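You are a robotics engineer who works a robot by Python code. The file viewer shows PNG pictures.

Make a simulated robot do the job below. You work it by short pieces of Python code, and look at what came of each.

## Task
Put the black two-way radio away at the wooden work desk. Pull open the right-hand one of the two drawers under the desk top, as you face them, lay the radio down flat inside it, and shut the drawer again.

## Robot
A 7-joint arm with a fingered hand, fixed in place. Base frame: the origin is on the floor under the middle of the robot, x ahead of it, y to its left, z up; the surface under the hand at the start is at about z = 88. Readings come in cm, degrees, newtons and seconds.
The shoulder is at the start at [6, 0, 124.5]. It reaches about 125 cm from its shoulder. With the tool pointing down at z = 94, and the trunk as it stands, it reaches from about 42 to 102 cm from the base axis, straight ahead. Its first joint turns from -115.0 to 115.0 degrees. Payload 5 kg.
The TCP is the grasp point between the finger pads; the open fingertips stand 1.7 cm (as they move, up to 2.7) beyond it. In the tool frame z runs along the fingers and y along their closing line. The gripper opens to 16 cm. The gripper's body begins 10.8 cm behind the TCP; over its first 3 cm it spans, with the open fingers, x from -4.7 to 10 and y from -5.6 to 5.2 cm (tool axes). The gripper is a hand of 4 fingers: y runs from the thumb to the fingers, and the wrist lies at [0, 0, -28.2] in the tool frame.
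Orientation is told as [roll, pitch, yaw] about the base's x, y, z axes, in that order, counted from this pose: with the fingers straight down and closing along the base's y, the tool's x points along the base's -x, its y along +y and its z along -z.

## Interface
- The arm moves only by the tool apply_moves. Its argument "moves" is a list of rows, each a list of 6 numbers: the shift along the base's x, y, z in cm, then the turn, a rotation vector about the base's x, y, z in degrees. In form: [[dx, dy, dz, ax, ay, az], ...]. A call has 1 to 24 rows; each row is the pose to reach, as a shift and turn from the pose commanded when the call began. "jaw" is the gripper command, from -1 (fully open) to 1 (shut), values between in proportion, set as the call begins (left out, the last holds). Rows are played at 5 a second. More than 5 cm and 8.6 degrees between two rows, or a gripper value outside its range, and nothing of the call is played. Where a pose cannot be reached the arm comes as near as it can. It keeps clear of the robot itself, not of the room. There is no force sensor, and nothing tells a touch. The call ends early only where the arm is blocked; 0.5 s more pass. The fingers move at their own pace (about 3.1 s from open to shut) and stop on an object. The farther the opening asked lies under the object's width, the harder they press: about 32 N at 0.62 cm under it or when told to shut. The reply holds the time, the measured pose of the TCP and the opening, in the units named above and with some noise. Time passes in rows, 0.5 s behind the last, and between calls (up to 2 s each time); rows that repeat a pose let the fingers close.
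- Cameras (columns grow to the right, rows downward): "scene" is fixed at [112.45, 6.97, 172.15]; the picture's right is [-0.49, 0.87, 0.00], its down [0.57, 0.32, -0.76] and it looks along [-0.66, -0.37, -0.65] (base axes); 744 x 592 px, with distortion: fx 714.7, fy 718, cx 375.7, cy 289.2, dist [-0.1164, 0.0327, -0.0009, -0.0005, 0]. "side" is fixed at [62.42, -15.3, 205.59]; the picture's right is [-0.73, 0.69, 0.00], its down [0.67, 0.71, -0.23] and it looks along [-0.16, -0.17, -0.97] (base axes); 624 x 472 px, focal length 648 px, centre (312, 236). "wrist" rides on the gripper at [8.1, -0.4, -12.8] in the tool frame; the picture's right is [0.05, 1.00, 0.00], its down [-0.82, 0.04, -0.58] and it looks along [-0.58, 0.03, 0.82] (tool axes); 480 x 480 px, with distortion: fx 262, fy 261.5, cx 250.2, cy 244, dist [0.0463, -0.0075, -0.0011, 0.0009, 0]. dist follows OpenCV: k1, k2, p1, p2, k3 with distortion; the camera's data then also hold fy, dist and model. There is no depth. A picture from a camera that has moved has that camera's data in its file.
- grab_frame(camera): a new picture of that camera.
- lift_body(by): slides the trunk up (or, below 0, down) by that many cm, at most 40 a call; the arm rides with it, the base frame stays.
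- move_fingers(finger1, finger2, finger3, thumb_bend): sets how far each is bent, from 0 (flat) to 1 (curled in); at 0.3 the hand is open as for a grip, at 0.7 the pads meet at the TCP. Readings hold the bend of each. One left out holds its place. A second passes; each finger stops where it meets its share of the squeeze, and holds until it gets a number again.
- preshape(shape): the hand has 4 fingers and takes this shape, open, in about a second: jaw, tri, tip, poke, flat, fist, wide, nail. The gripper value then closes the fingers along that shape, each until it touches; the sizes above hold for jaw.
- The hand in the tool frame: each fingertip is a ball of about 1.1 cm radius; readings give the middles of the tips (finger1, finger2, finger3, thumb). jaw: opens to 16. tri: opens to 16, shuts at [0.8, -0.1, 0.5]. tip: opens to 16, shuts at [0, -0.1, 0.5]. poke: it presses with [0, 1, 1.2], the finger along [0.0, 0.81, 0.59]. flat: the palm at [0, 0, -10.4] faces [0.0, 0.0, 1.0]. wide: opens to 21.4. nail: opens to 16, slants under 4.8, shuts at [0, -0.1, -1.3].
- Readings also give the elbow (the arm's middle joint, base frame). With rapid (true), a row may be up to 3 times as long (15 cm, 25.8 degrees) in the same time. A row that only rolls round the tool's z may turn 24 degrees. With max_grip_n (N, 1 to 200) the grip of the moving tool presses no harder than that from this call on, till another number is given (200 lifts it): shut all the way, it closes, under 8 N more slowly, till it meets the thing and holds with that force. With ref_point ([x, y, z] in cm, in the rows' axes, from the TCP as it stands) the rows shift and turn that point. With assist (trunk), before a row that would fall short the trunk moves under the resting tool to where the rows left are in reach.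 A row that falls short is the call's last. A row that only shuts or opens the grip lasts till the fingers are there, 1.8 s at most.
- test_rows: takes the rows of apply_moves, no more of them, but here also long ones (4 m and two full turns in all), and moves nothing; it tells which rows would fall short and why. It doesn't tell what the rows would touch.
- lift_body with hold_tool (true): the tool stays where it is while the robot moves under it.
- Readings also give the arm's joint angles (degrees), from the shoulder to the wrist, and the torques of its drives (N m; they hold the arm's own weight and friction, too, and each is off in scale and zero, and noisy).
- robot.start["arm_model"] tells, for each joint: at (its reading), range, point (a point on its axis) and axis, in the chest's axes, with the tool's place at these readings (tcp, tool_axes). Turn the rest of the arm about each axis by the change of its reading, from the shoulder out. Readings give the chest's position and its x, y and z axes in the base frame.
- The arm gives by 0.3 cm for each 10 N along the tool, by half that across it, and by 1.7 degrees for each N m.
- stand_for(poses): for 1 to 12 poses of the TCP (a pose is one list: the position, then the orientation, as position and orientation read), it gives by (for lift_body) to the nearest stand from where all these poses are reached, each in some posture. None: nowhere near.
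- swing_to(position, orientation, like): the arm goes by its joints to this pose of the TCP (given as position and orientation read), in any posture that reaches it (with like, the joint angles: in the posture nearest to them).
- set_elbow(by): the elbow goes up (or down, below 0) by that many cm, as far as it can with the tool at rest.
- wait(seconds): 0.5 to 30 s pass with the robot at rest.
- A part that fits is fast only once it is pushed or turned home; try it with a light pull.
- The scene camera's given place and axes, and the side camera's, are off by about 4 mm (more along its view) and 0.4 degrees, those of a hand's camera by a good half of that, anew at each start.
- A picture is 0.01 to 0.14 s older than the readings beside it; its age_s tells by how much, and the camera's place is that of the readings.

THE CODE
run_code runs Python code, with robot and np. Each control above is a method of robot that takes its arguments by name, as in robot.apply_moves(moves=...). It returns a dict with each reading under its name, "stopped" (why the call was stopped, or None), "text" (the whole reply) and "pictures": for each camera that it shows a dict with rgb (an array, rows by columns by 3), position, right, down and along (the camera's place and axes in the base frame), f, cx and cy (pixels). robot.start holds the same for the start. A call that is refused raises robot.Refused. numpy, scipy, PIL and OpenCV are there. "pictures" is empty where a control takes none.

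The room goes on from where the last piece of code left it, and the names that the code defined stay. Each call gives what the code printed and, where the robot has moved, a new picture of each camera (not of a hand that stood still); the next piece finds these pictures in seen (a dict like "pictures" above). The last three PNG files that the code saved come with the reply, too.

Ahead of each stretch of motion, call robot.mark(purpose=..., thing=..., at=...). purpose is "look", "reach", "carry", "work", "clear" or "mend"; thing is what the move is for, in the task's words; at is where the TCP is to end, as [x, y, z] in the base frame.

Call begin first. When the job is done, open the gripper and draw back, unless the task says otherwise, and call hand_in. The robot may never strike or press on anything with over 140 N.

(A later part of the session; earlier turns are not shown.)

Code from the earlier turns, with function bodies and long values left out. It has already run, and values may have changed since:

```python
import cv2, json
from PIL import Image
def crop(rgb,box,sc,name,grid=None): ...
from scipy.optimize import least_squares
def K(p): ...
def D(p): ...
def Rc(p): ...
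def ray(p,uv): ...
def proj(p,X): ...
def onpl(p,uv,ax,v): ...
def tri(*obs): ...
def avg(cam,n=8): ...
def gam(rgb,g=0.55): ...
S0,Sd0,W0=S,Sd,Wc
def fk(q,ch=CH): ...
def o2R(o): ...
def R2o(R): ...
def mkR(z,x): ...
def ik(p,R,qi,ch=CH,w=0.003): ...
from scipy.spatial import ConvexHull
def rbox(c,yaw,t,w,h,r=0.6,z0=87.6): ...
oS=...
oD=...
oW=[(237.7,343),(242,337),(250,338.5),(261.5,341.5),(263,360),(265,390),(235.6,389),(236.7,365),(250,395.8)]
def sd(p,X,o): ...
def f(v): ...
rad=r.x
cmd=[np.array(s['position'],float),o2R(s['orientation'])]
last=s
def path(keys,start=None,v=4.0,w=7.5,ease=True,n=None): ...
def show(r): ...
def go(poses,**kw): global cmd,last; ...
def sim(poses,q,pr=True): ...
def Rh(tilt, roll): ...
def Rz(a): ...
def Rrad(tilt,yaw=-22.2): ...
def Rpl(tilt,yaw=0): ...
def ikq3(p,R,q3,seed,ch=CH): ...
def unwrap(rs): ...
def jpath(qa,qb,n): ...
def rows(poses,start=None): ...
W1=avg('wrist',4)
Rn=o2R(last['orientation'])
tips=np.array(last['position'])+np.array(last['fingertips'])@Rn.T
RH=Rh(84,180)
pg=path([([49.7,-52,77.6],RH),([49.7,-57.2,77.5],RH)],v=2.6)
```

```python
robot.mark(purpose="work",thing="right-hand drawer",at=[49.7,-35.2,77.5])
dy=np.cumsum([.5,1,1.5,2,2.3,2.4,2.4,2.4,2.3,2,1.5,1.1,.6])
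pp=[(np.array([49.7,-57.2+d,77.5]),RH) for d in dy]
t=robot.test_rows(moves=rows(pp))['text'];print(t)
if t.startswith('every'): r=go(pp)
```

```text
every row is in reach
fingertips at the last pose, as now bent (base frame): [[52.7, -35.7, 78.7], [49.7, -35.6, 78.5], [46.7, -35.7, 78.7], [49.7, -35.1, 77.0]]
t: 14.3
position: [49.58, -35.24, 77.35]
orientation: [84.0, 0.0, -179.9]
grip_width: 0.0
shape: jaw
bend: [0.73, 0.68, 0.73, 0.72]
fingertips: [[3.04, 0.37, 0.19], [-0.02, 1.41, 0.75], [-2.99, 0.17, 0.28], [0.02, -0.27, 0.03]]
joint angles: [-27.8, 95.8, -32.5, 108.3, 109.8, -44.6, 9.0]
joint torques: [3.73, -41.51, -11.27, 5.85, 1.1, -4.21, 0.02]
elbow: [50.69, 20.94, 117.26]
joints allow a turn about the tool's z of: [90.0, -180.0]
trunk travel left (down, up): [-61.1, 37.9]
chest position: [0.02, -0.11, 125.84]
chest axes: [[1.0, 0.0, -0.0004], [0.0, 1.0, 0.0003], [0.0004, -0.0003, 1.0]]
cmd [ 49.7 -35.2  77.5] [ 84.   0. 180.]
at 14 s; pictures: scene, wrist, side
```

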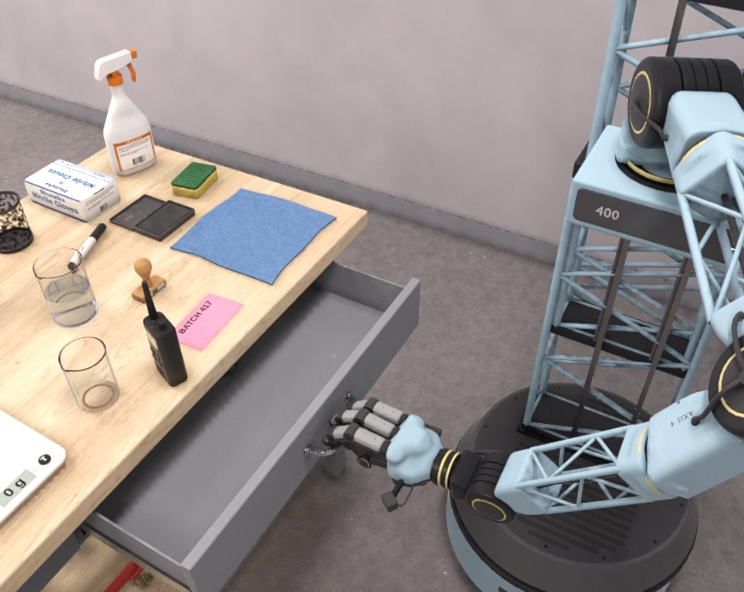

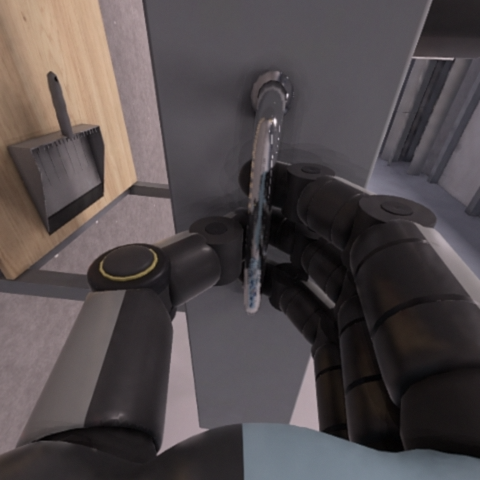

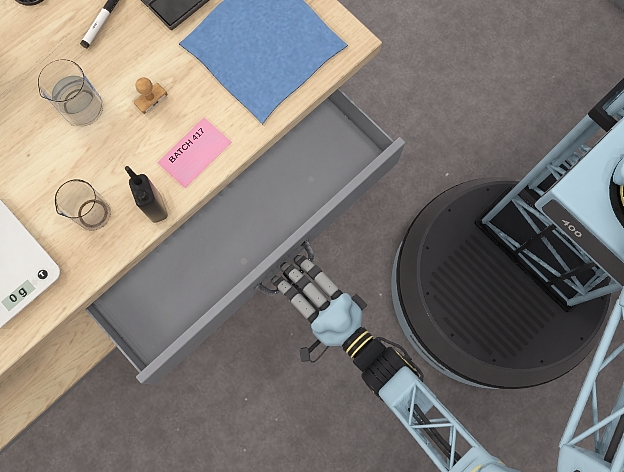

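```python
S=avg('scene',5);Sd=avg('side',5)
crop(gam(S['rgb']),(290,250,430,380),7,'a.png',10)
crop(gam(Sd['rgb']),(310,80,420,200),8,'b.png',10)
crop(gam(S['rgb']),(60,340,260,592),4,'c.png',20)
```

```text
at 14 s; pictures: a.png, b.png, c.png
```

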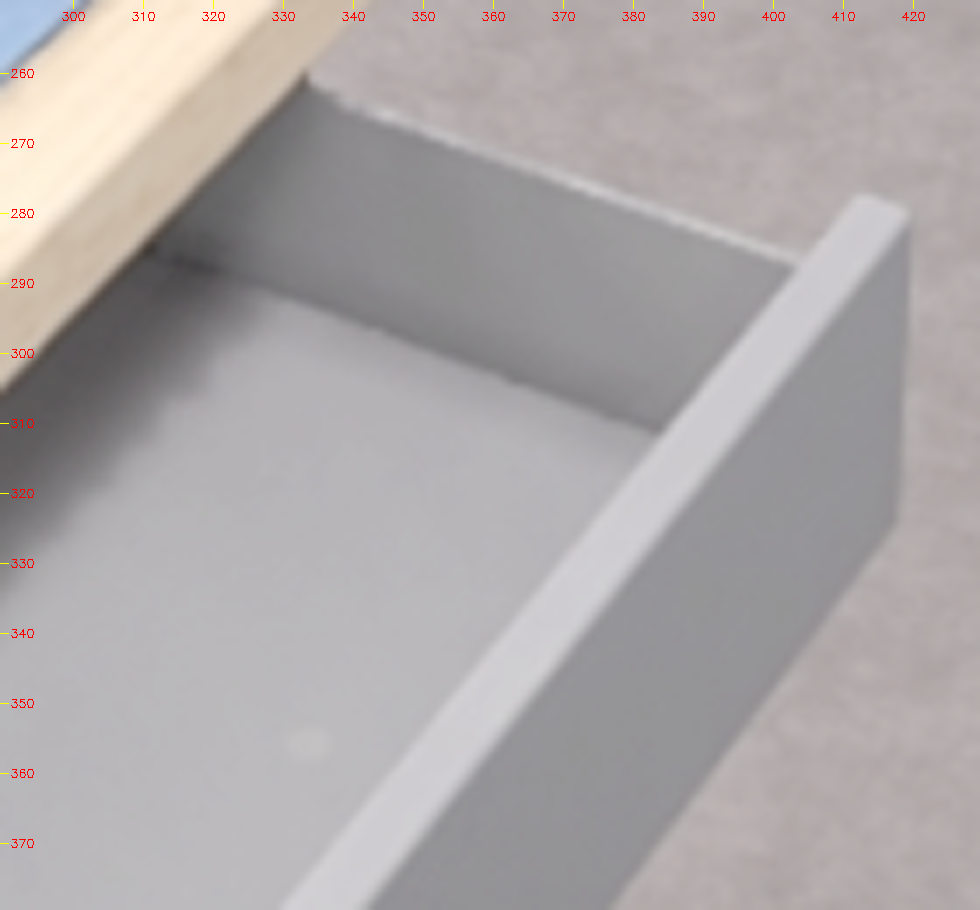

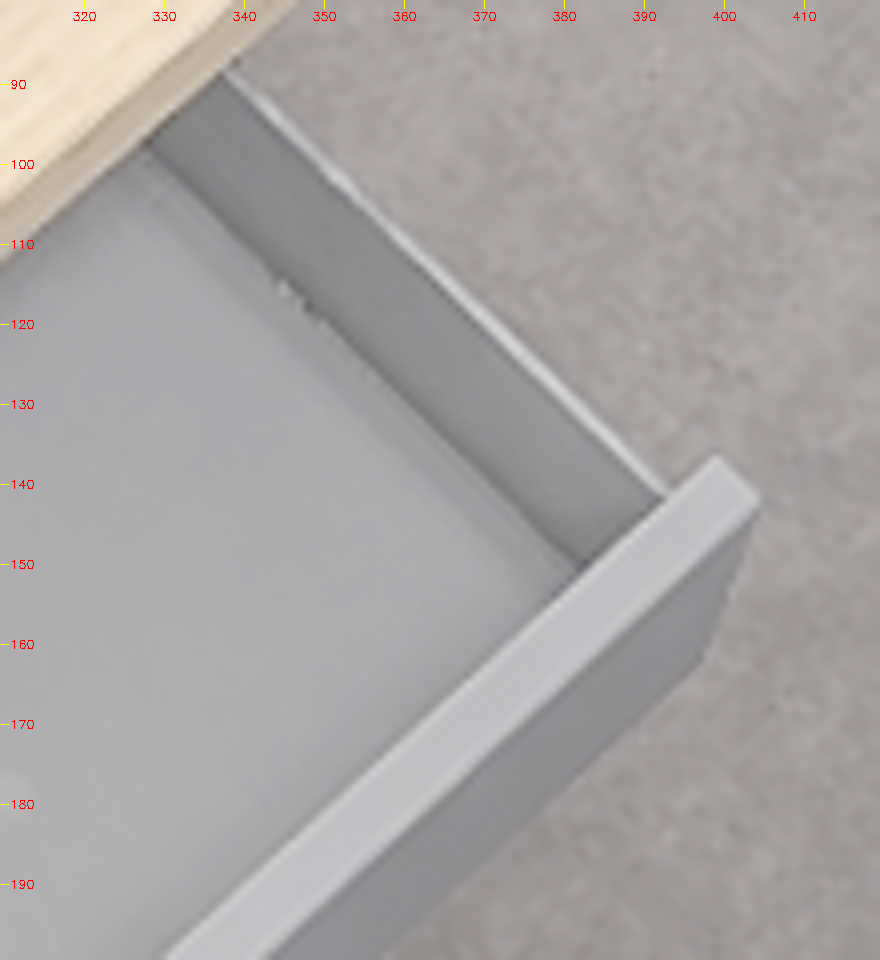

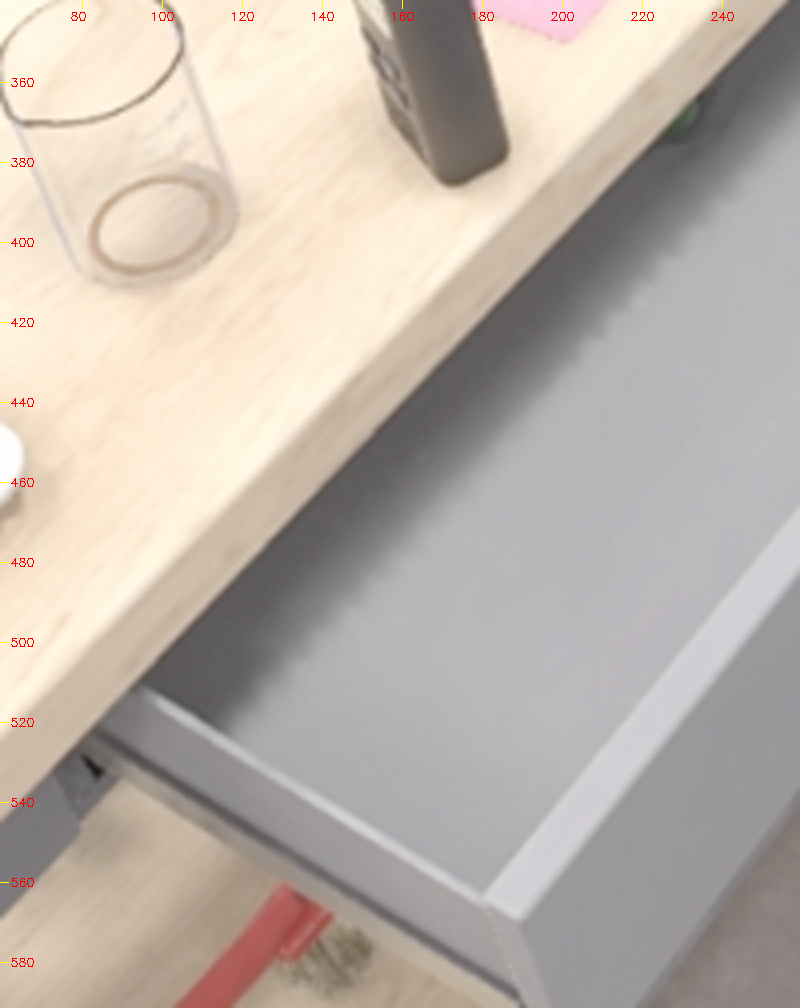

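```python
print('front top outer',tri((S,(419.3,279.8)),(Sd,(404.6,141.6))),'inner',tri((S,(412.3,277)),(Sd,(399.2,136.3))),'bottom',tri((S,(417.5,324.5)),(Sd,(397.3,162))))
print('other end',tri((S,(189.5,569.5)),(Sd,(141.5,383.5))))
for x in (16.5,17,17.5,18):
    print(x,'wall top',onpl(S,(370,276),0,x),onpl(Sd,(370,119.5),0,x),'floor',onpl(S,(350,298.8),0,x),onpl(S,(383,311),0,x),onpl(Sd,(360,129),0,x),onpl(Sd,(382.5,150),0,x))
print('spot',tri((S,(333.5,356)),(Sd,(310.5,179))))
print('green',onpl(S,(230,370),2,74.5))
```

```text
front top outer (array([ 15.28, -38.07,  83.39]), [0.05, 0.05]) inner (array([ 15.3 , -39.6 ,  83.49]), [0.05, 0.05]) bottom (array([ 15.23, -38.01,  71.5 ]), [0.08, 0.08])
other end (array([ 84.1 , -37.84,  83.11]), [0.18, 0.18])
16.5 wall top [ 16.5  -48.36  81.06] [ 16.5  -46.64  82.02] floor [ 16.5  -53.26  72.89] [ 16.5  -45.32  72.97] [ 16.5  -48.7   73.55] [ 16.5  -41.8   73.94]
17 wall top [ 17.   -48.07  81.53] [ 17.   -46.3   83.37] floor [ 17.   -52.95  73.41] [ 17.   -45.05  73.49] [ 17.   -48.33  74.99] [ 17.   -41.51  75.38]
17.5 wall top [ 17.5  -47.79  82.01] [ 17.5  -45.96  84.72] floor [ 17.5  -52.63  73.93] [ 17.5  -44.78  74.01] [ 17.5  -47.97  76.42] [ 17.5  -41.22  76.81]
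18 wall top [ 18.   -47.5   82.48] [ 18.   -45.62  86.06] floor [ 18.   -52.32  74.44] [ 18.   -44.5   74.53] [ 18.   -47.61  77.86] [ 18.   -40.93  78.24]
spot (array([ 31.84, -47.99,  72.16]), [0.13, 0.13])
green [ 46.33 -61.51  74.5 ]
at 14 s; pictures: none, as the robot has not moved
```

```python
robot.mark(purpose="work",thing="right-hand drawer",at=[49.7,-29.2,77.5])
dy=np.cumsum([.6,1,1,1,.9,.7,.5,.3])
pp=[(np.array([49.7,-35.2+d,77.5]),RH) for d in dy]
r=go(pp)
```

```text
t: 16.3
position: [49.57, -29.13, 77.39]
orientation: [84.1, -0.1, -179.9]
grip_width: 0.0
shape: jaw
bend: [0.73, 0.68, 0.73, 0.71]
fingertips: [[2.97, 0.22, 0.25], [-0.02, 1.41, 0.75], [-2.99, 0.17, 0.28], [-0.05, -0.15, 0.1]]
joint angles: [-31.1, 92.8, -28.4, 109.2, 114.2, -49.0, 6.4]
joint torques: [0.33, -42.86, -10.72, 3.88, 0.78, -3.97, 0.07]
elbow: [49.45, 24.24, 119.42]
joints allow a turn about the tool's z of: [100.0, -180.0]
trunk travel left (down, up): [-61.1, 37.9]
chest position: [0.03, -0.07, 125.49]
chest axes: [[1.0, -0.0001, -0.0002], [0.0001, 1.0, 0.0002], [0.0002, -0.0002, 1.0]]
cmd [ 49.7 -29.2  77.5] [ 84.   0. 180.]
at 16 s; pictures: scene, wrist, side
```

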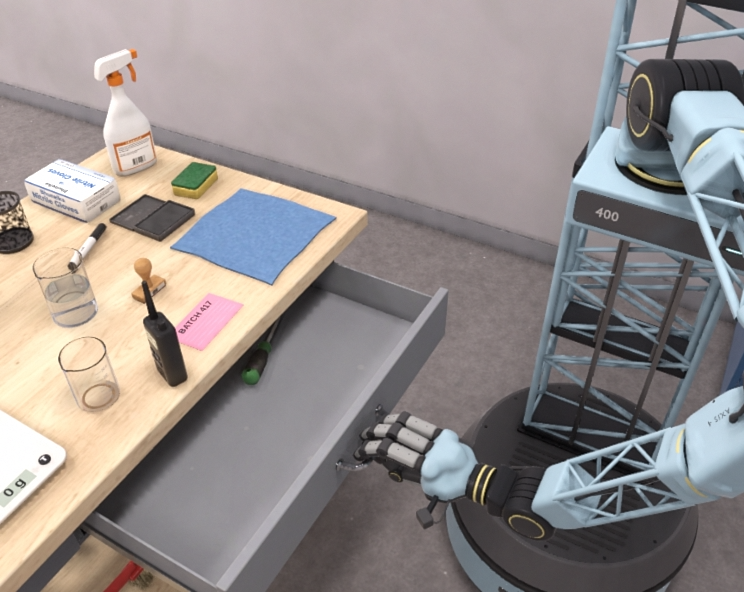

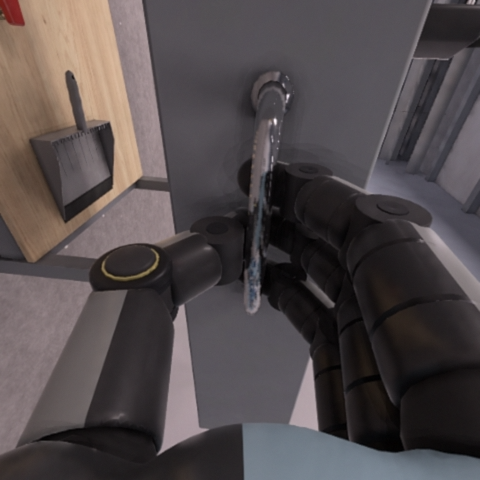

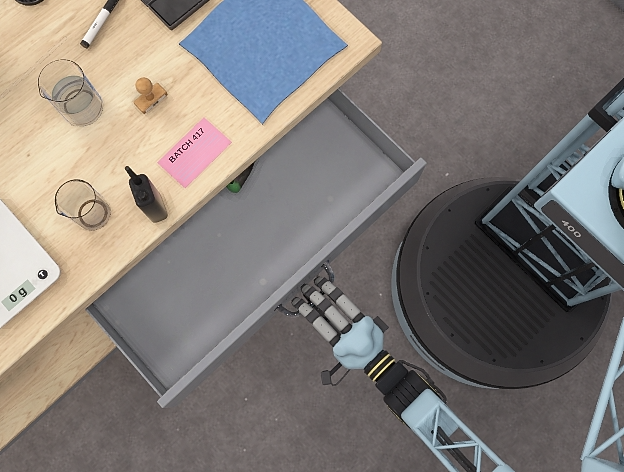

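```python
S=avg('scene',5);Sd=avg('side',5)
print('front top outer',tri((S,(447.5,290.5)),(Sd,(426.5,162.5))))
print('screwdriver',tri((S,(251,377)),(Sd,(235,187))),onpl(S,(277,324),2,73))
Rn=o2R(last['orientation']);pn=np.array(last['position'])
crop(gam(S['rgb']),(330,390,570,560),4,'a.png',20)
crop(gam(Sd['rgb']),(270,250,480,450),5,'b.png',20)
def hand(op):
    g=op/2+1.15;sp=[]
    for x in(-3,0,3):
        sp+= [(x,g,.6,1.1),(x,g*.75+2.9,-1.8,1.3),(x,g*.45+4.3,-5.2,1.3),(x,4.6,-10.4,1.4)]
    sp+=[(0,-g,.4,1.1),(0,-(g*.75+2.9),-1.8,1.3),(0,-(g*.45+4.8),-5.2,1.5),(0,-4.6,-10.4,1.6)]
    sp+=[(0,0,-14.5,6),(0,0,-21,4),(0,0,-28.2,6),(8.3,-.4,-13.3,2.5),(-5.5,0,-15,2)]
    return np.array(sp)
def bx(x0,x1,y0,y1,z0,z1): return (np.array([x0+x1,y0+y1,z0+z1])/2,np.array([x1-x0,y1-y0,z1-z0])/2,np.eye(3))
OB={'top':bx(5,170,-130,-55.2,84,87.8),'front':bx(15,84.3,-33.7,-32,71.5,83.5),'handle':bx(43,57,-32,-28.1,77,78.3),'floor':bx(16,83,-70,-33,71,72.5),
 'radio':(np.array([60.8,-60,96.8]),np.array([1.6,2.75,9.2]),Rz(-22.2)),'beaker':bx(66,74,-71.7,-63.7,87,97),'stamp':bx(43,51,-81,-75,87,95),'sdrv':bx(30,49,-65,-54,72,76)}
def clear(poses,op,skip=(),extra=None):
    res={}
    for i,(p,R) in enumerate(poses):
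        H=hand(op[i] if hasattr(op,'__len__') else op)
        if extra is not None: H=np.vstack([H,extra])
        C=p+H[:,:3]@R.T
        for k,(c,h,Rb) in OB.items():
            if k in skip: continue
            d=np.abs((C-c)@Rb)-h; dd=np.linalg.norm(np.maximum(d,0),axis=1)+np.minimum(d.max(1),0)-H[:,3]
            if k not in res or dd.min()<res[k][0]: res[k]=(round(float(dd.min()),1),i,int(dd.argmin()))
    return res
PHI=10
RG=Rrad(PHI);RC=np.array([60.85,-59.95,94.3])
nrm=Rz(-22.2)@np.array([1.,0,0])
pgr=RC-0.2*nrm-0.55*RG[:,2]
ppre=pgr-8*RG[:,2]
qa=np.array(last['joint angles']);qb,_=ikq3(ppre,RG,-35,[32,68,0,109,-27,-82,120]);print(qb)
jp=jpath(qa,qb,8)
for p,R in jp: print(p,R[:,2],R[:,0])
pb=path([([49.7,-25,78.6],RH),([49.3,-25.5,86],jp[0][1]),([49,-34,95],jp[2][1]),([49.5,-47,98],jp[5][1]),(ppre,RG)],w=8.0,v=4.2)
print(len(pb));print(clear(pb[2:],10.5))
print(robot.test_rows(moves=rows(pb))['text'])
```

```text
front top outer (array([ 15.18, -32.02,  83.12]), [0.02, 0.02])
screwdriver (array([ 45.19, -57.53,  73.65]), [0.04, 0.04]) [ 30.49 -62.13  73.  ]
[ 33.62  68.14 -35.   119.14 -27.52 -97.47 117.27]
[ 53.51 -35.08  80.7 ] [ 0.11 -0.99 -0.04] [0.99 0.11 0.11]
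[ 57.   -40.78  84.18] [ 0.24 -0.97 -0.01] [0.95 0.23 0.23]
[ 59.64 -45.96  86.89] [ 0.38 -0.93 -0.01] [0.86 0.35 0.37]
[ 61.13 -50.35  88.98] [ 0.51 -0.86 -0.03] [0.74 0.42 0.52]
[ 61.26 -53.76  90.64] [ 0.64 -0.77 -0.07] [0.59 0.43 0.68]
[ 59.93 -56.    92.14] [ 0.75 -0.65 -0.11] [0.43 0.35 0.83]
[ 57.1  -56.98  93.77] [ 0.84 -0.52 -0.15] [0.28 0.18 0.94]
[ 52.87 -56.69  95.78] [ 0.91 -0.37 -0.17] [ 0.16 -0.07  0.98]
18
{'top': (3.8, 15, 0), 'front': (2.5, 2, 12), 'handle': (1.7, 0, 12), 'floor': (8.3, 0, 12), 'radio': (5.8, 15, 8), 'beaker': (13.5, 15, 8), 'stamp': (10.6, 15, 5), 'sdrv': (15.3, 15, 20)}
every row is in reach
fingertips at the last pose, as now bent (base frame): [[53.5, -57.1, 98.8], [53.0, -58.1, 95.8], [52.6, -56.7, 92.9], [53.0, -56.4, 95.9]]
at 16 s; pictures: scene, wrist, side, a.png, b.png
```

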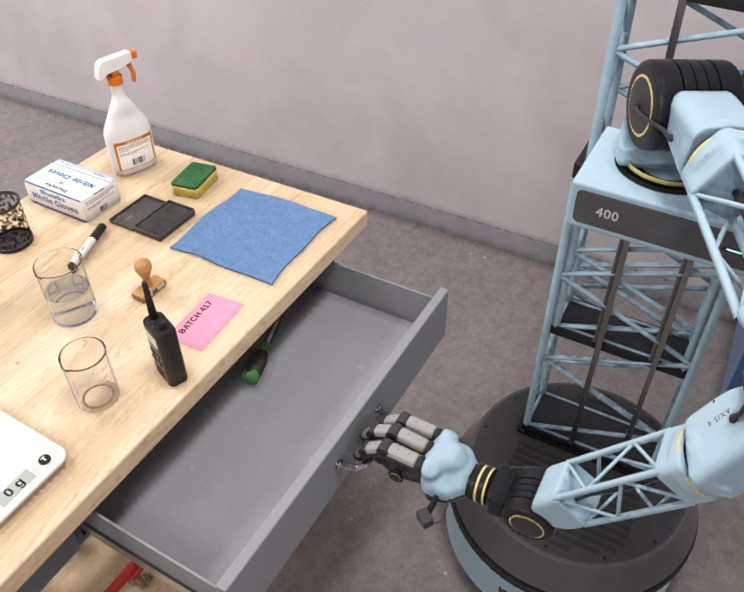

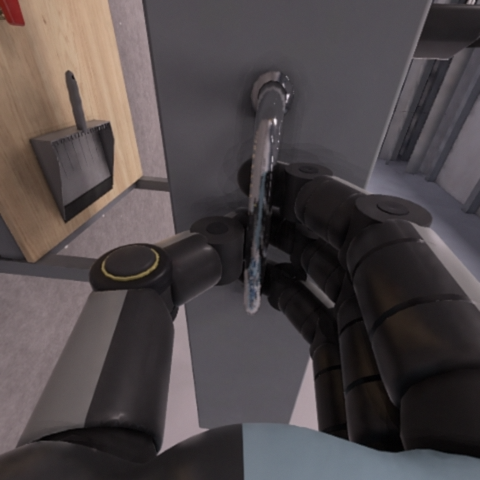

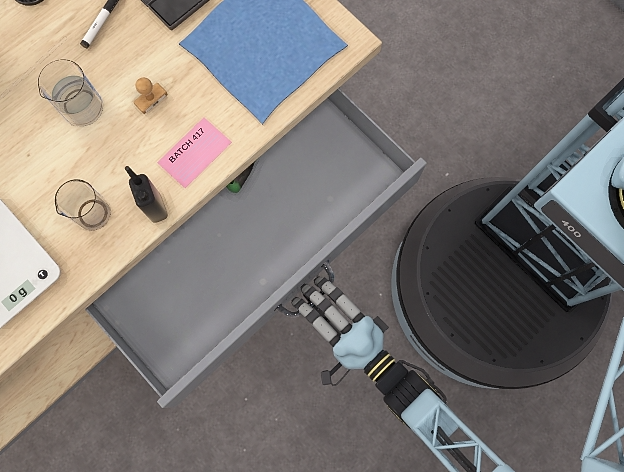

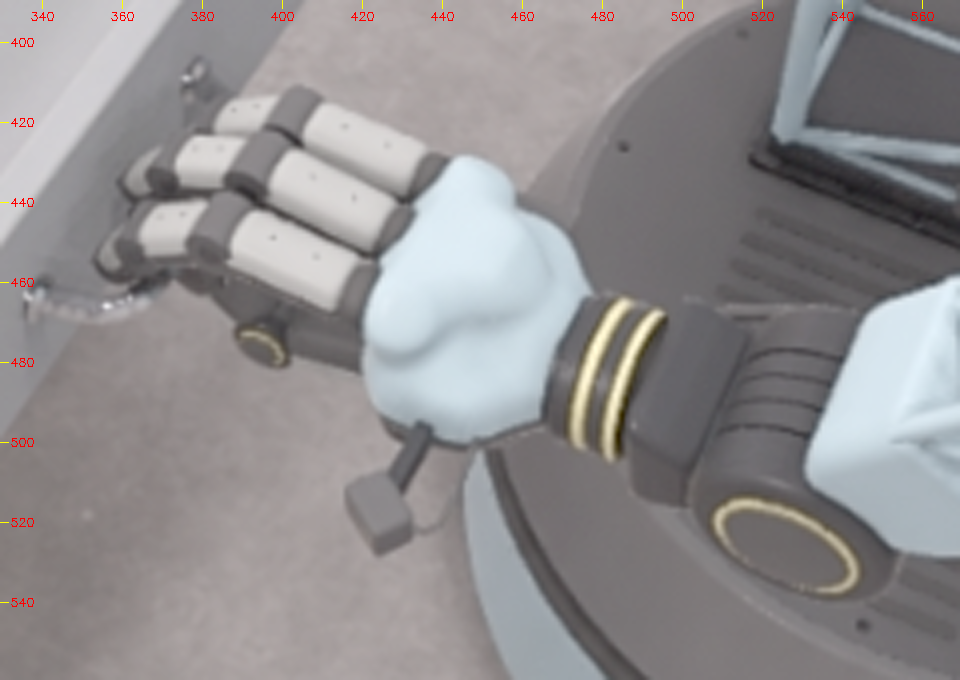

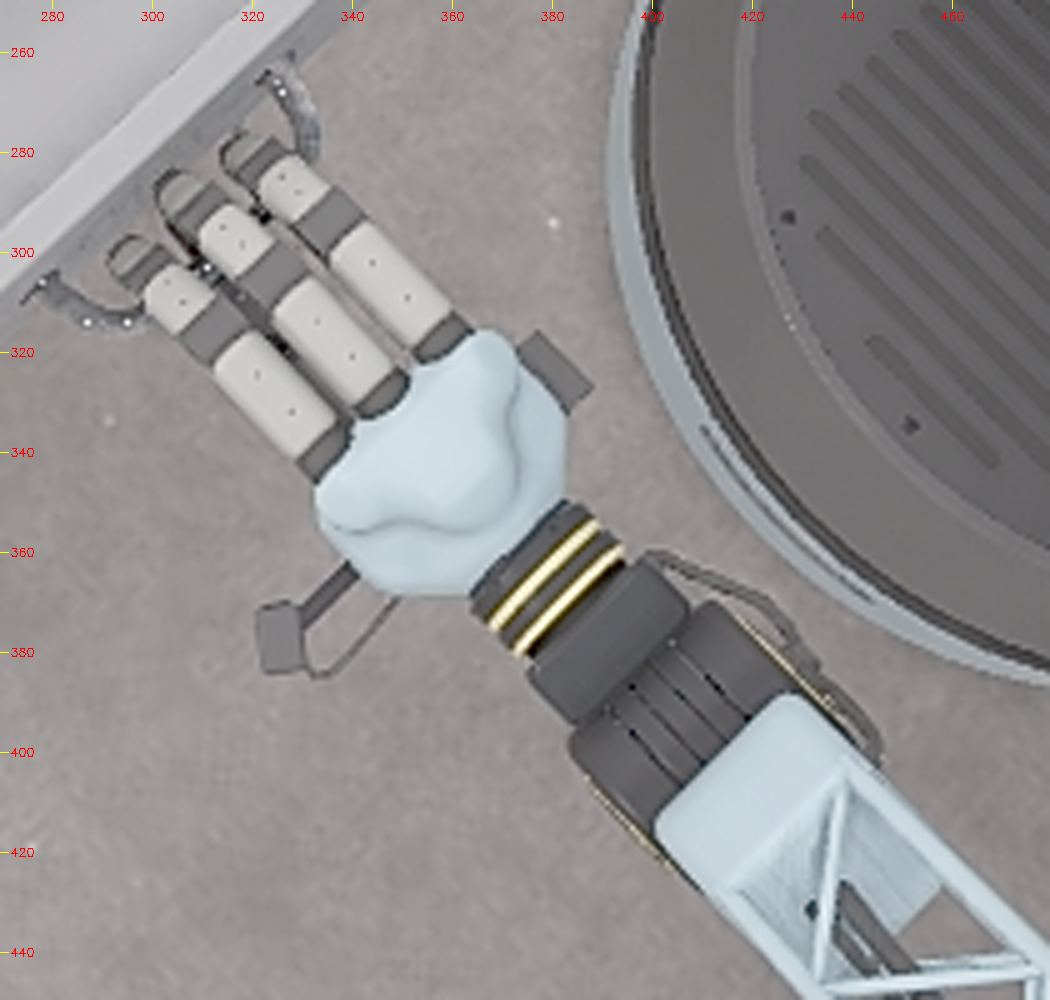

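```python
print([onpl(Sd,(388,327),2,z) for z in (73,77,80)])
robot.mark(purpose="clear",thing="handle of the right-hand drawer",at=[49.7,-25,78.6])
r=go([tuple(cmd)],jaw=0.45)
robot.mark(purpose="reach",thing="black two-way radio",at=[float(x) for x in pgr])
pb=path([([49.7,-24.8,78.0],RH),([49.3,-24.5,86],jp[0][1]),([49,-33.5,95.5],jp[2][1]),([49.5,-47,98.3],jp[5][1]),(ppre,RG)],w=8.0,v=4.0)
print(len(pb),clear(pb[2:],10.5),[p for p,R in pb[:4]])
t=robot.test_rows(moves=rows(pb))['text'];print(t)
if t.startswith('every') and last['grip_width']>3.5: r=go(pb,jaw=-0.31)
```

```text
[array([ 42.33, -14.06,  73.  ]), array([ 42.94, -14.1 ,  77.  ]), array([ 43.39, -14.13,  80.  ])]
t: 18.1
position: [49.76, -28.95, 77.5]
orientation: [84.0, 0.0, -180.0]
grip_width: 4.29
shape: jaw
bend: [0.59, 0.59, 0.59, 0.6]
fingertips: [[3.03, 3.15, 0.6], [0.05, 3.34, 0.59], [-2.97, 3.28, 0.65], [0.0, -3.42, 0.37]]
joint angles: [-31.1, 92.5, -28.3, 109.3, 114.2, -49.1, 6.3]
joint torques: [3.41, -38.68, -8.91, 4.39, 0.62, -2.07, -0.04]
elbow: [49.59, 23.94, 119.71]
joints allow a turn about the tool's z of: [100.0, -180.0]
trunk travel left (down, up): [-61.1, 37.9]
chest position: [0.02, -0.03, 125.49]
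chest axes: [[1.0, 0.0, -0.0001], [0.0, 1.0, -0.0001], [0.0001, 0.0001, 1.0]]
cmd [ 49.7 -29.2  77.5] [ 84.   0. 180.]
19 {'top': (3.8, 16, 0), 'front': (3.2, 3, 12), 'handle': (2.5, 0, 12), 'floor': (8.4, 0, 12), 'radio': (5.8, 16, 8), 'beaker': (13.5, 16, 8), 'stamp': (10.6, 16, 5), 'sdrv': (15.3, 16, 20)} [array([ 49.7 , -27.14,  77.57]), array([ 49.64, -24.65,  79.33]), array([ 49.44, -24.53,  83.08]), array([ 49.27, -24.59,  86.82])]
every row is in reach
fingertips at the last pose, as now bent (base frame): [[52.7, -59.9, 98.8], [52.2, -59.8, 95.8], [51.7, -59.6, 92.8], [54.5, -53.6, 95.8]]
t: 22.4
position: [52.9, -56.46, 95.84]
orientation: [-1.3, 80.1, 156.7]
grip_width: 10.18
shape: jaw
bend: [0.44, 0.44, 0.44, 0.45]
fingertips: [[3.04, 6.34, 0.73], [0.01, 6.28, 0.58], [-2.96, 6.32, 0.61], [-0.06, -6.53, 0.38]]
joint angles: [11.8, 93.0, -60.7, 118.9, -1.2, -106.6, 151.6]
joint torques: [3.85, -38.89, -15.15, 2.41, 2.08, -0.93, -0.08]
elbow: [54.23, -13.7, 120.35]
joints allow a turn about the tool's z of: [110.0, -50.0]
trunk travel left (down, up): [-61.1, 37.9]
chest position: [-0.04, -0.0, 125.2]
chest axes: [[1.0, 0.0, -0.0001], [0.0, 1.0, -0.0002], [0.0001, 0.0002, 1.0]]
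cmd [ 52.87 -56.69  95.78] [ -0.   80.  157.8]
at 22 s; pictures: scene, wrist, side
```

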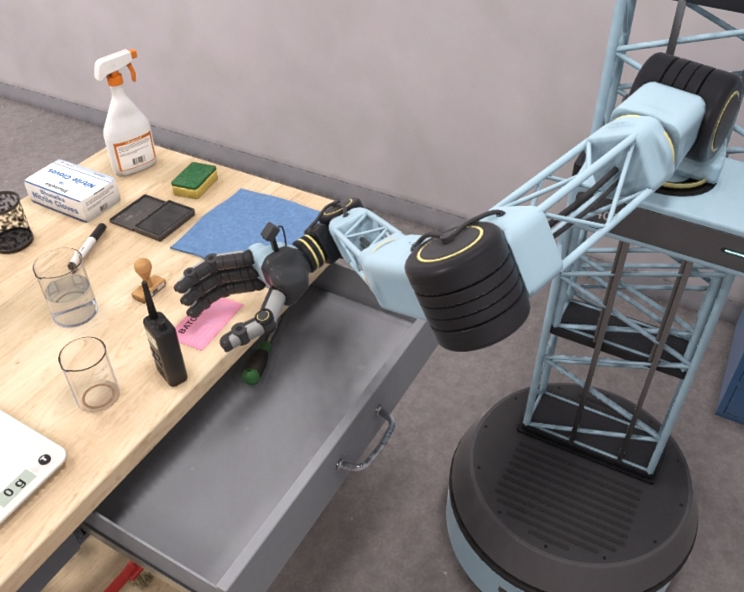

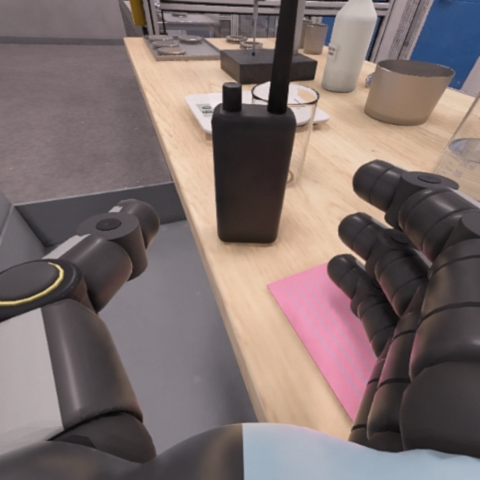

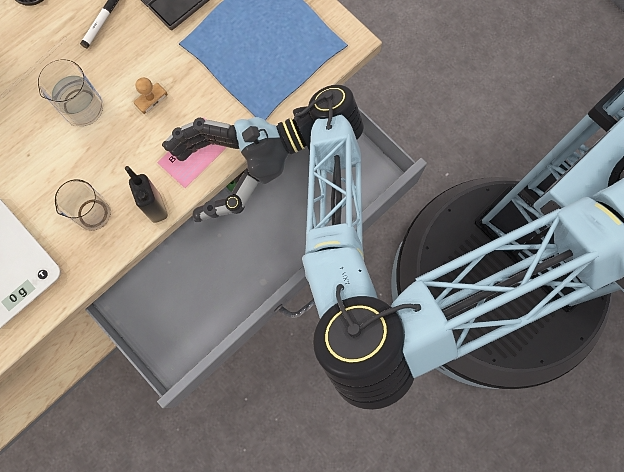

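```python
W2=avg('wrist',4);S=avg('scene',4);Sd=avg('side',4)
print(W2['position'],seen['wrist']['position'])
def overlay(p,Xs,box,sc,name,tips=None):
    x0,y0,x1,y1=box
    im=cv2.resize(gam(p['rgb'])[y0:y1,x0:x1],None,fx=sc,fy=sc,interpolation=cv2.INTER_CUBIC).copy()
    for X in Xs:
        u=proj(p,X);h=u[ConvexHull(u).vertices]
        cv2.polylines(im,[np.round((h-[x0,y0]+.5)*sc).astype(np.int32)],True,(0,255,0),1)
    Image.fromarray(im).save(name)
sph=np.array([[np.cos(a)*np.cos(b),np.sin(a)*np.cos(b),np.sin(b)] for a in np.linspace(0,2*np.pi,16,endpoint=False) for b in np.linspace(-np.pi/2,np.pi/2,9)])
rr=robot.grab_frame(camera='side');print({k:v for k,v in rr.items() if k not in('pictures','text')})
Rn=o2R(last['orientation']);pn=np.array(last['position']);tips=pn+np.array(last['fingertips'])@Rn.T
Xs=[rbox([60.85,-59.95],-22.2,3.18,5.47,11.59)]+[t+1.1*sph for t in tips]
overlay(W2,Xs,(100,70,400,310),3,'a.png');overlay(Sd,Xs,(115,110,235,235),7,'b.png');overlay(S,Xs,(130,260,260,395),7,'c.png')
```

```text
[ 42.68 -51.76 106.01] [ 42.68 -51.76 106.01]
{'stopped': None, 'taken': ''}
at 22 s; pictures: a.png, b.png, c.png
```

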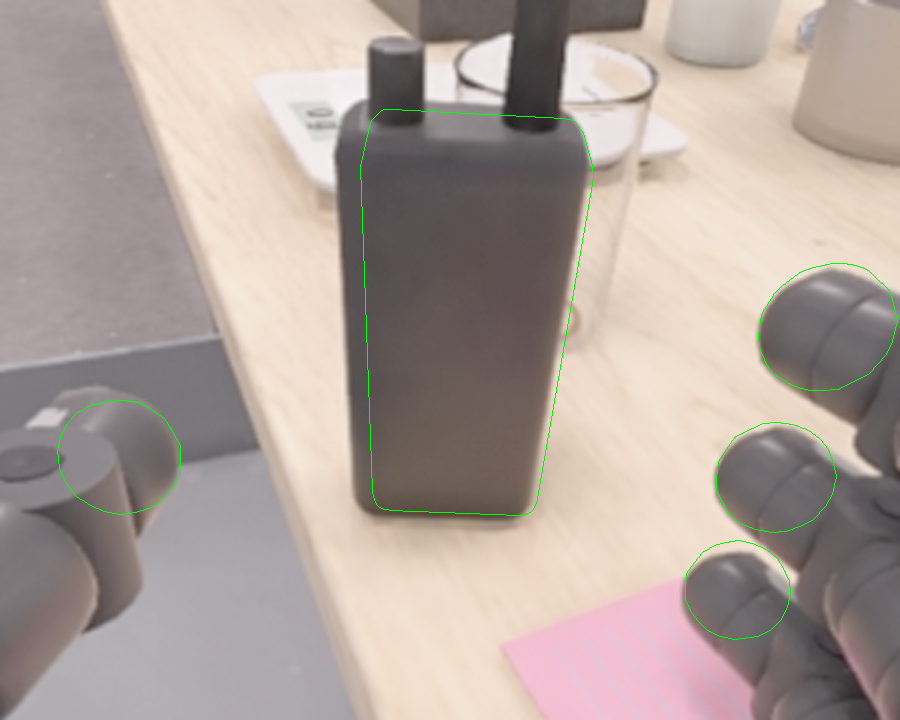

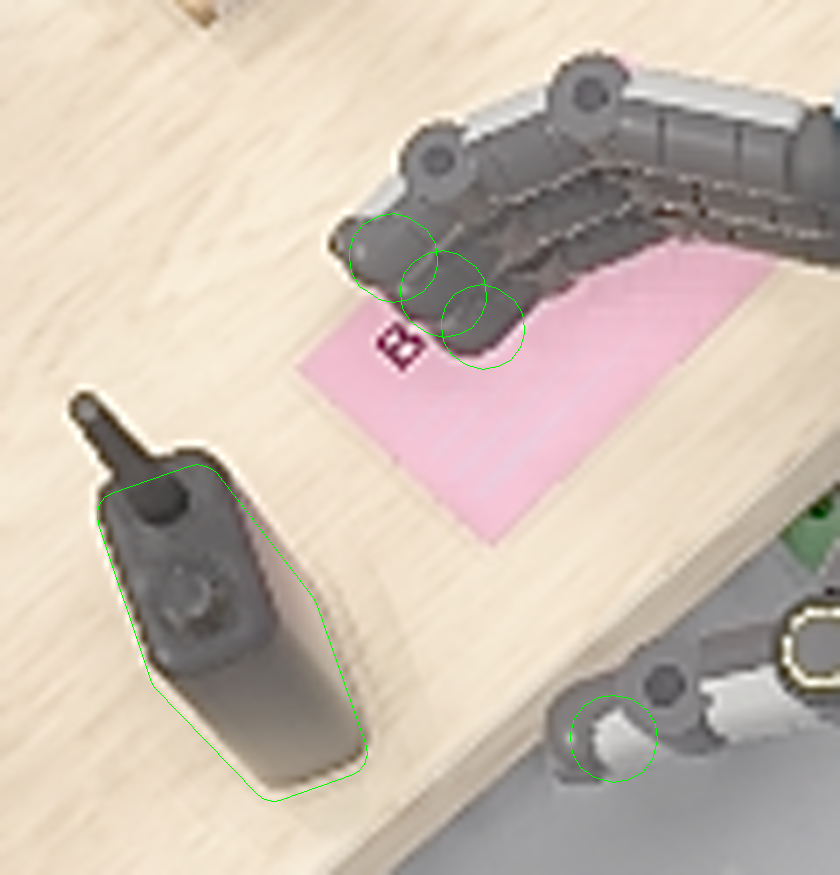

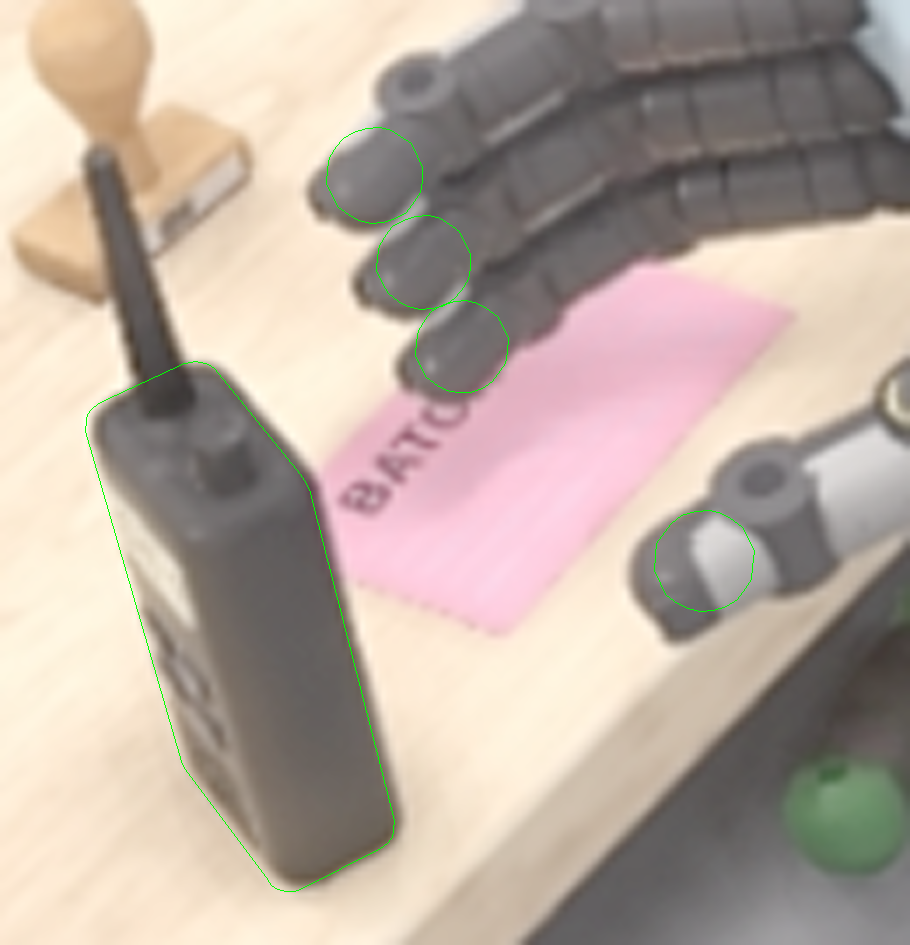

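```python
def px(u,v): return (u/3+100-.5,v/3+70-.5)
oW2=[px(*a) for a in [(336,160),(341,260),(347,380),(353,495),(365,513),(440,516),(520,517),(534,500),(553,385),(572,270),(590,170),(583,130),(465,102),(342,120)]]
def f(v):
    X=rbox(v[:2],*v[2:6],r=v[14],z0=v[15])
    return np.r_[sd(S0,X+[v[6],v[7],0],oS),sd(Sd0,X+[v[8],v[9],0],oD),sd(W0,X+[v[10],v[11],0],oW),sd(W2,X+[v[12],v[13],0],oW2)*.5,(v[6:12]-[0,0,-.2,-.15,0,0])*2,v[12:14]*5,(v[15]-87.7)*4]
r_=least_squares(f,np.r_[rad,0,0,.6,87.7]);print(r_.x,np.abs(r_.fun).max())
print('base edge',onpl(W2,px(372,515),2,87.75),onpl(W2,px(515,518),2,87.75))
```

```text
[ 60.6  -59.51 -21.85   3.25   5.84  11.89   0.34  -0.07  -0.    -0.56   0.31  -0.16  -0.14   0.1    0.94  87.78] 0.8729543658591865
base edge [ 60.34 -56.84  87.75] [ 58.69 -61.26  87.75]
at 22 s; pictures: none, as the robot has not moved
```

```python
PHI=6;YAW=-21.7
RG=Rrad(PHI,YAW);RC=np.array([60.55,-59.5,94.5]);nrm=Rz(YAW)@np.array([1.,0,0])
pgr=RC-0.25*nrm-0.52*RG[:,2]-np.array([0,.12,0])
pg=path([(pgr,RG)],v=2.2);print(len(pg),pgr,clear(pg,10.2))
t=robot.test_rows(moves=rows(pg))['text'];print(t)
robot.mark(purpose="reach",thing="black two-way radio",at=[float(x) for x in pgr])
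if t.startswith('every'):
    r=go(pg,jaw=-0.1)
```

```text
6 [ 59.84 -59.34  94.55] {'top': (1.3, 5, 20), 'front': (14.7, 4, 18), 'handle': (21.2, 5, 18), 'floor': (16.2, 5, 20), 'radio': (2.1, 5, 8), 'beaker': (6.5, 5, 8), 'stamp': (8.9, 4, 5), 'sdrv': (12.7, 5, 20)}
every row is in reach
fingertips at the last pose, as now bent (base frame): [[58.4, -65.4, 97.6], [58.1, -65.3, 94.6], [57.8, -65.2, 91.6], [62.6, -53.3, 94.6]]
t: 24.1
position: [59.75, -59.38, 94.55]
orientation: [1.9, 84.0, 160.3]
grip_width: 8.79
shape: jaw
bend: [0.48, 0.48, 0.48, 0.48]
fingertips: [[3.05, 5.44, 0.65], [-0.08, 5.42, 0.59], [-2.95, 5.41, 0.56], [0.05, -5.57, 0.53]]
joint angles: [12.2, 93.3, -58.4, 109.0, 2.6, -99.6, 149.6]
joint torques: [3.85, -42.58, -13.76, 0.72, 2.35, -1.28, -0.2]
elbow: [53.57, -13.98, 120.73]
joints allow a turn about the tool's z of: [110.0, -60.0]
trunk travel left (down, up): [-61.1, 37.9]
chest position: [0.05, -0.09, 125.56]
chest axes: [[1.0, 0.0, -0.0002], [0.0, 1.0, 0.0003], [0.0002, -0.0003, 1.0]]
cmd [ 59.84 -59.34  94.55] [  0.   84.  158.3]
at 24 s; pictures: scene, wrist, side
```

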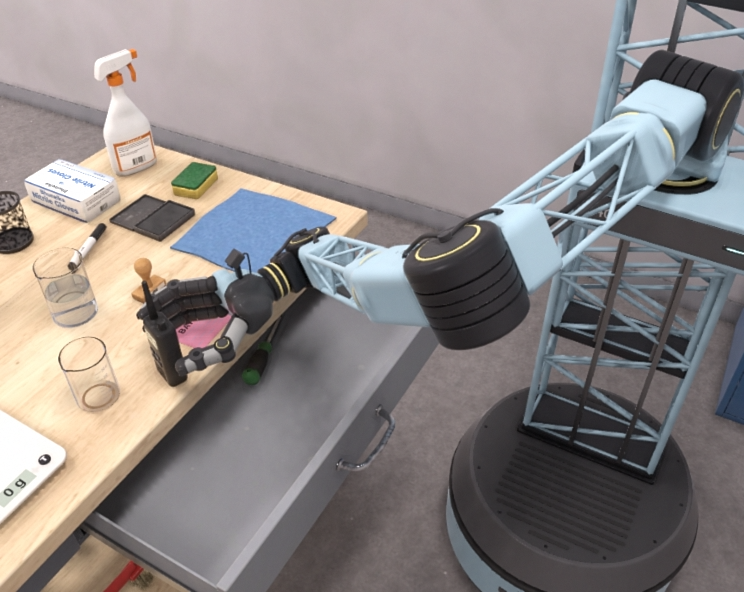

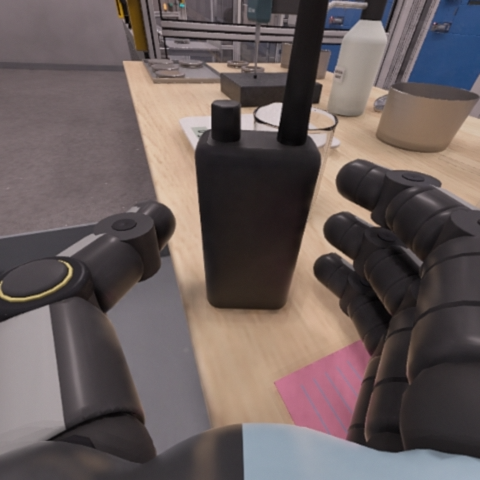

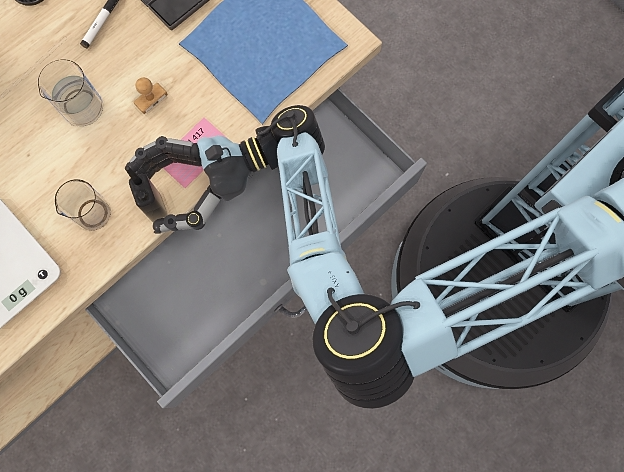

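```python
W3=avg('wrist',3);S=avg('scene',3);Sd=avg('side',4)
Rn=o2R(last['orientation']);pn=np.array(last['position']);tips=pn+np.array(last['fingertips'])@Rn.T
print((tips-RC)@Rz(YAW))
Xs=[rbox(RC[:2],YAW,3.25,5.84,11.89,.9,87.78)]+[t+1.1*sph for t in tips]
overlay(W3,Xs,(120,90,400,330),3,'a.png');overlay(Sd,Xs,(110,130,215,245),8,'b.png');crop(gam(Sd['rgb']),(110,130,215,245),8,'c.png')
```

```text
[[ 0.19 -5.61  3.03]
 [-0.2  -5.6  -0.07]
 [-0.53 -5.6  -2.92]
 [-0.27  5.39  0.03]]
at 24 s; pictures: a.png, b.png, c.png
```

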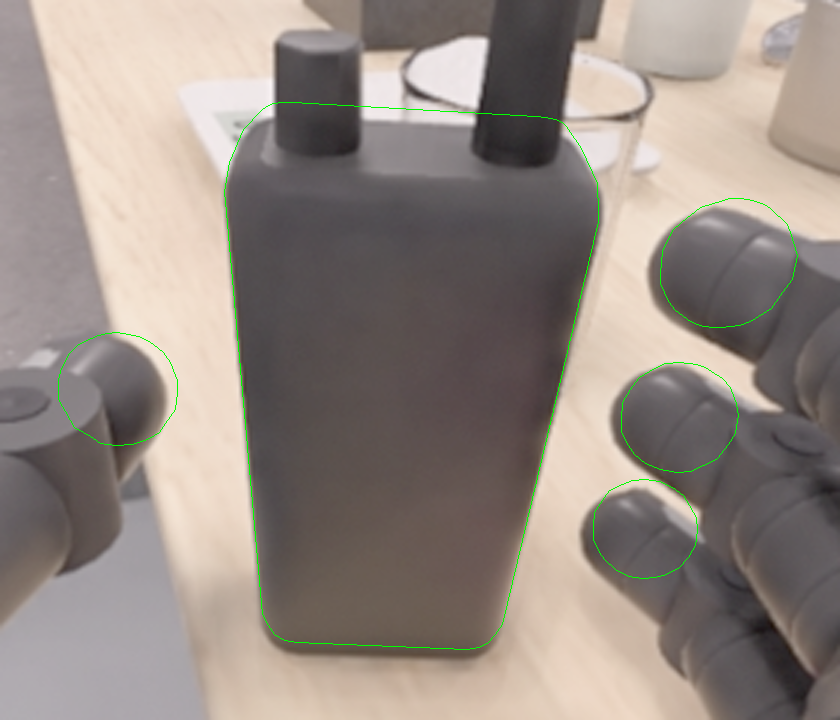

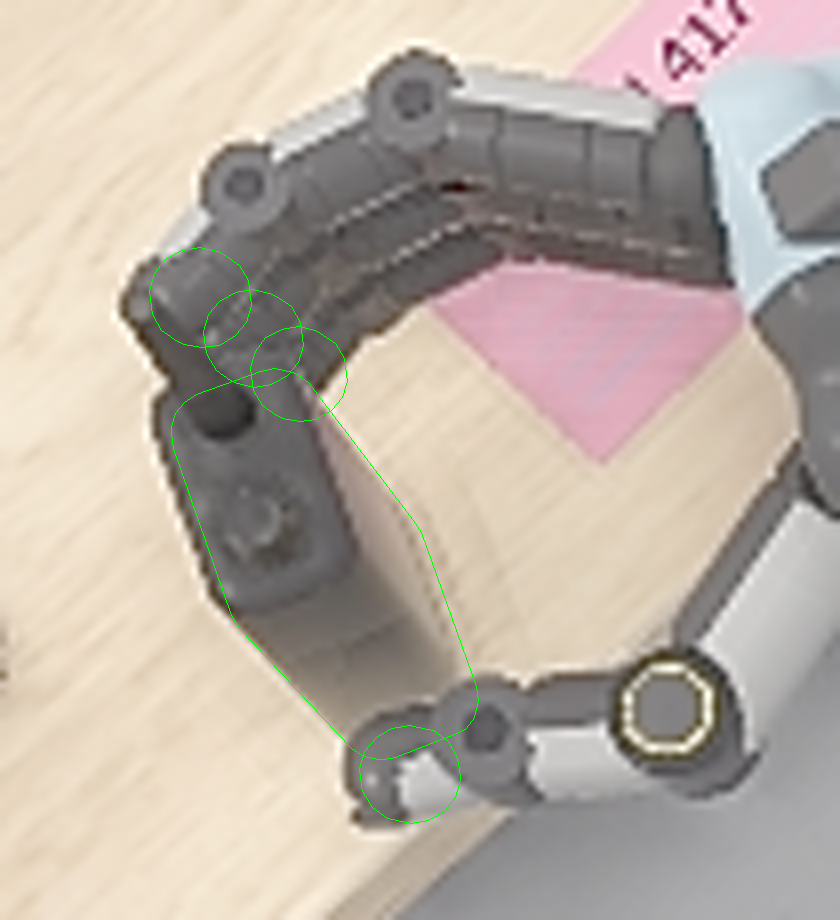

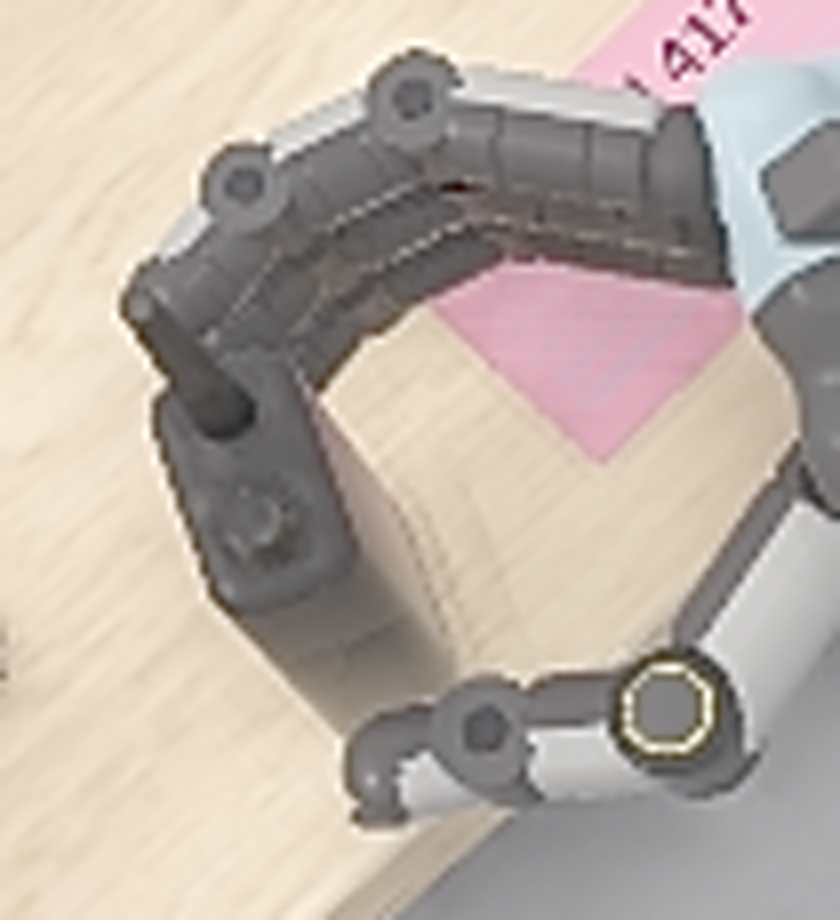

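```python
r=go([tuple(cmd)],jaw=1,max_grip_n=20)
```

```text
t: 26.2
position: [59.76, -59.34, 94.57]
orientation: [1.9, 83.9, 160.2]
grip_width: 5.3
shape: jaw
bend: [0.57, 0.57, 0.57, 0.56]
fingertips: [[2.97, 3.62, 0.6], [0.05, 3.63, 0.57], [-3.02, 3.55, 0.61], [-0.02, -3.99, 0.4]]
joint angles: [12.2, 93.3, -58.3, 109.1, 2.6, -99.5, 149.6]
joint torques: [3.6, -42.4, -13.97, 0.62, 2.33, -1.05, -0.15]
elbow: [53.87, -13.94, 120.26]
joints allow a turn about the tool's z of: [110.0, -60.0]
trunk travel left (down, up): [-61.1, 37.9]
chest position: [0.05, -0.07, 125.57]
chest axes: [[1.0, 0.0001, -0.0001], [-0.0001, 1.0, 0.0001], [0.0001, -0.0001, 1.0]]
cmd [ 59.84 -59.34  94.55] [  0.   84.  158.3]
at 26 s; pictures: scene, wrist, side
```

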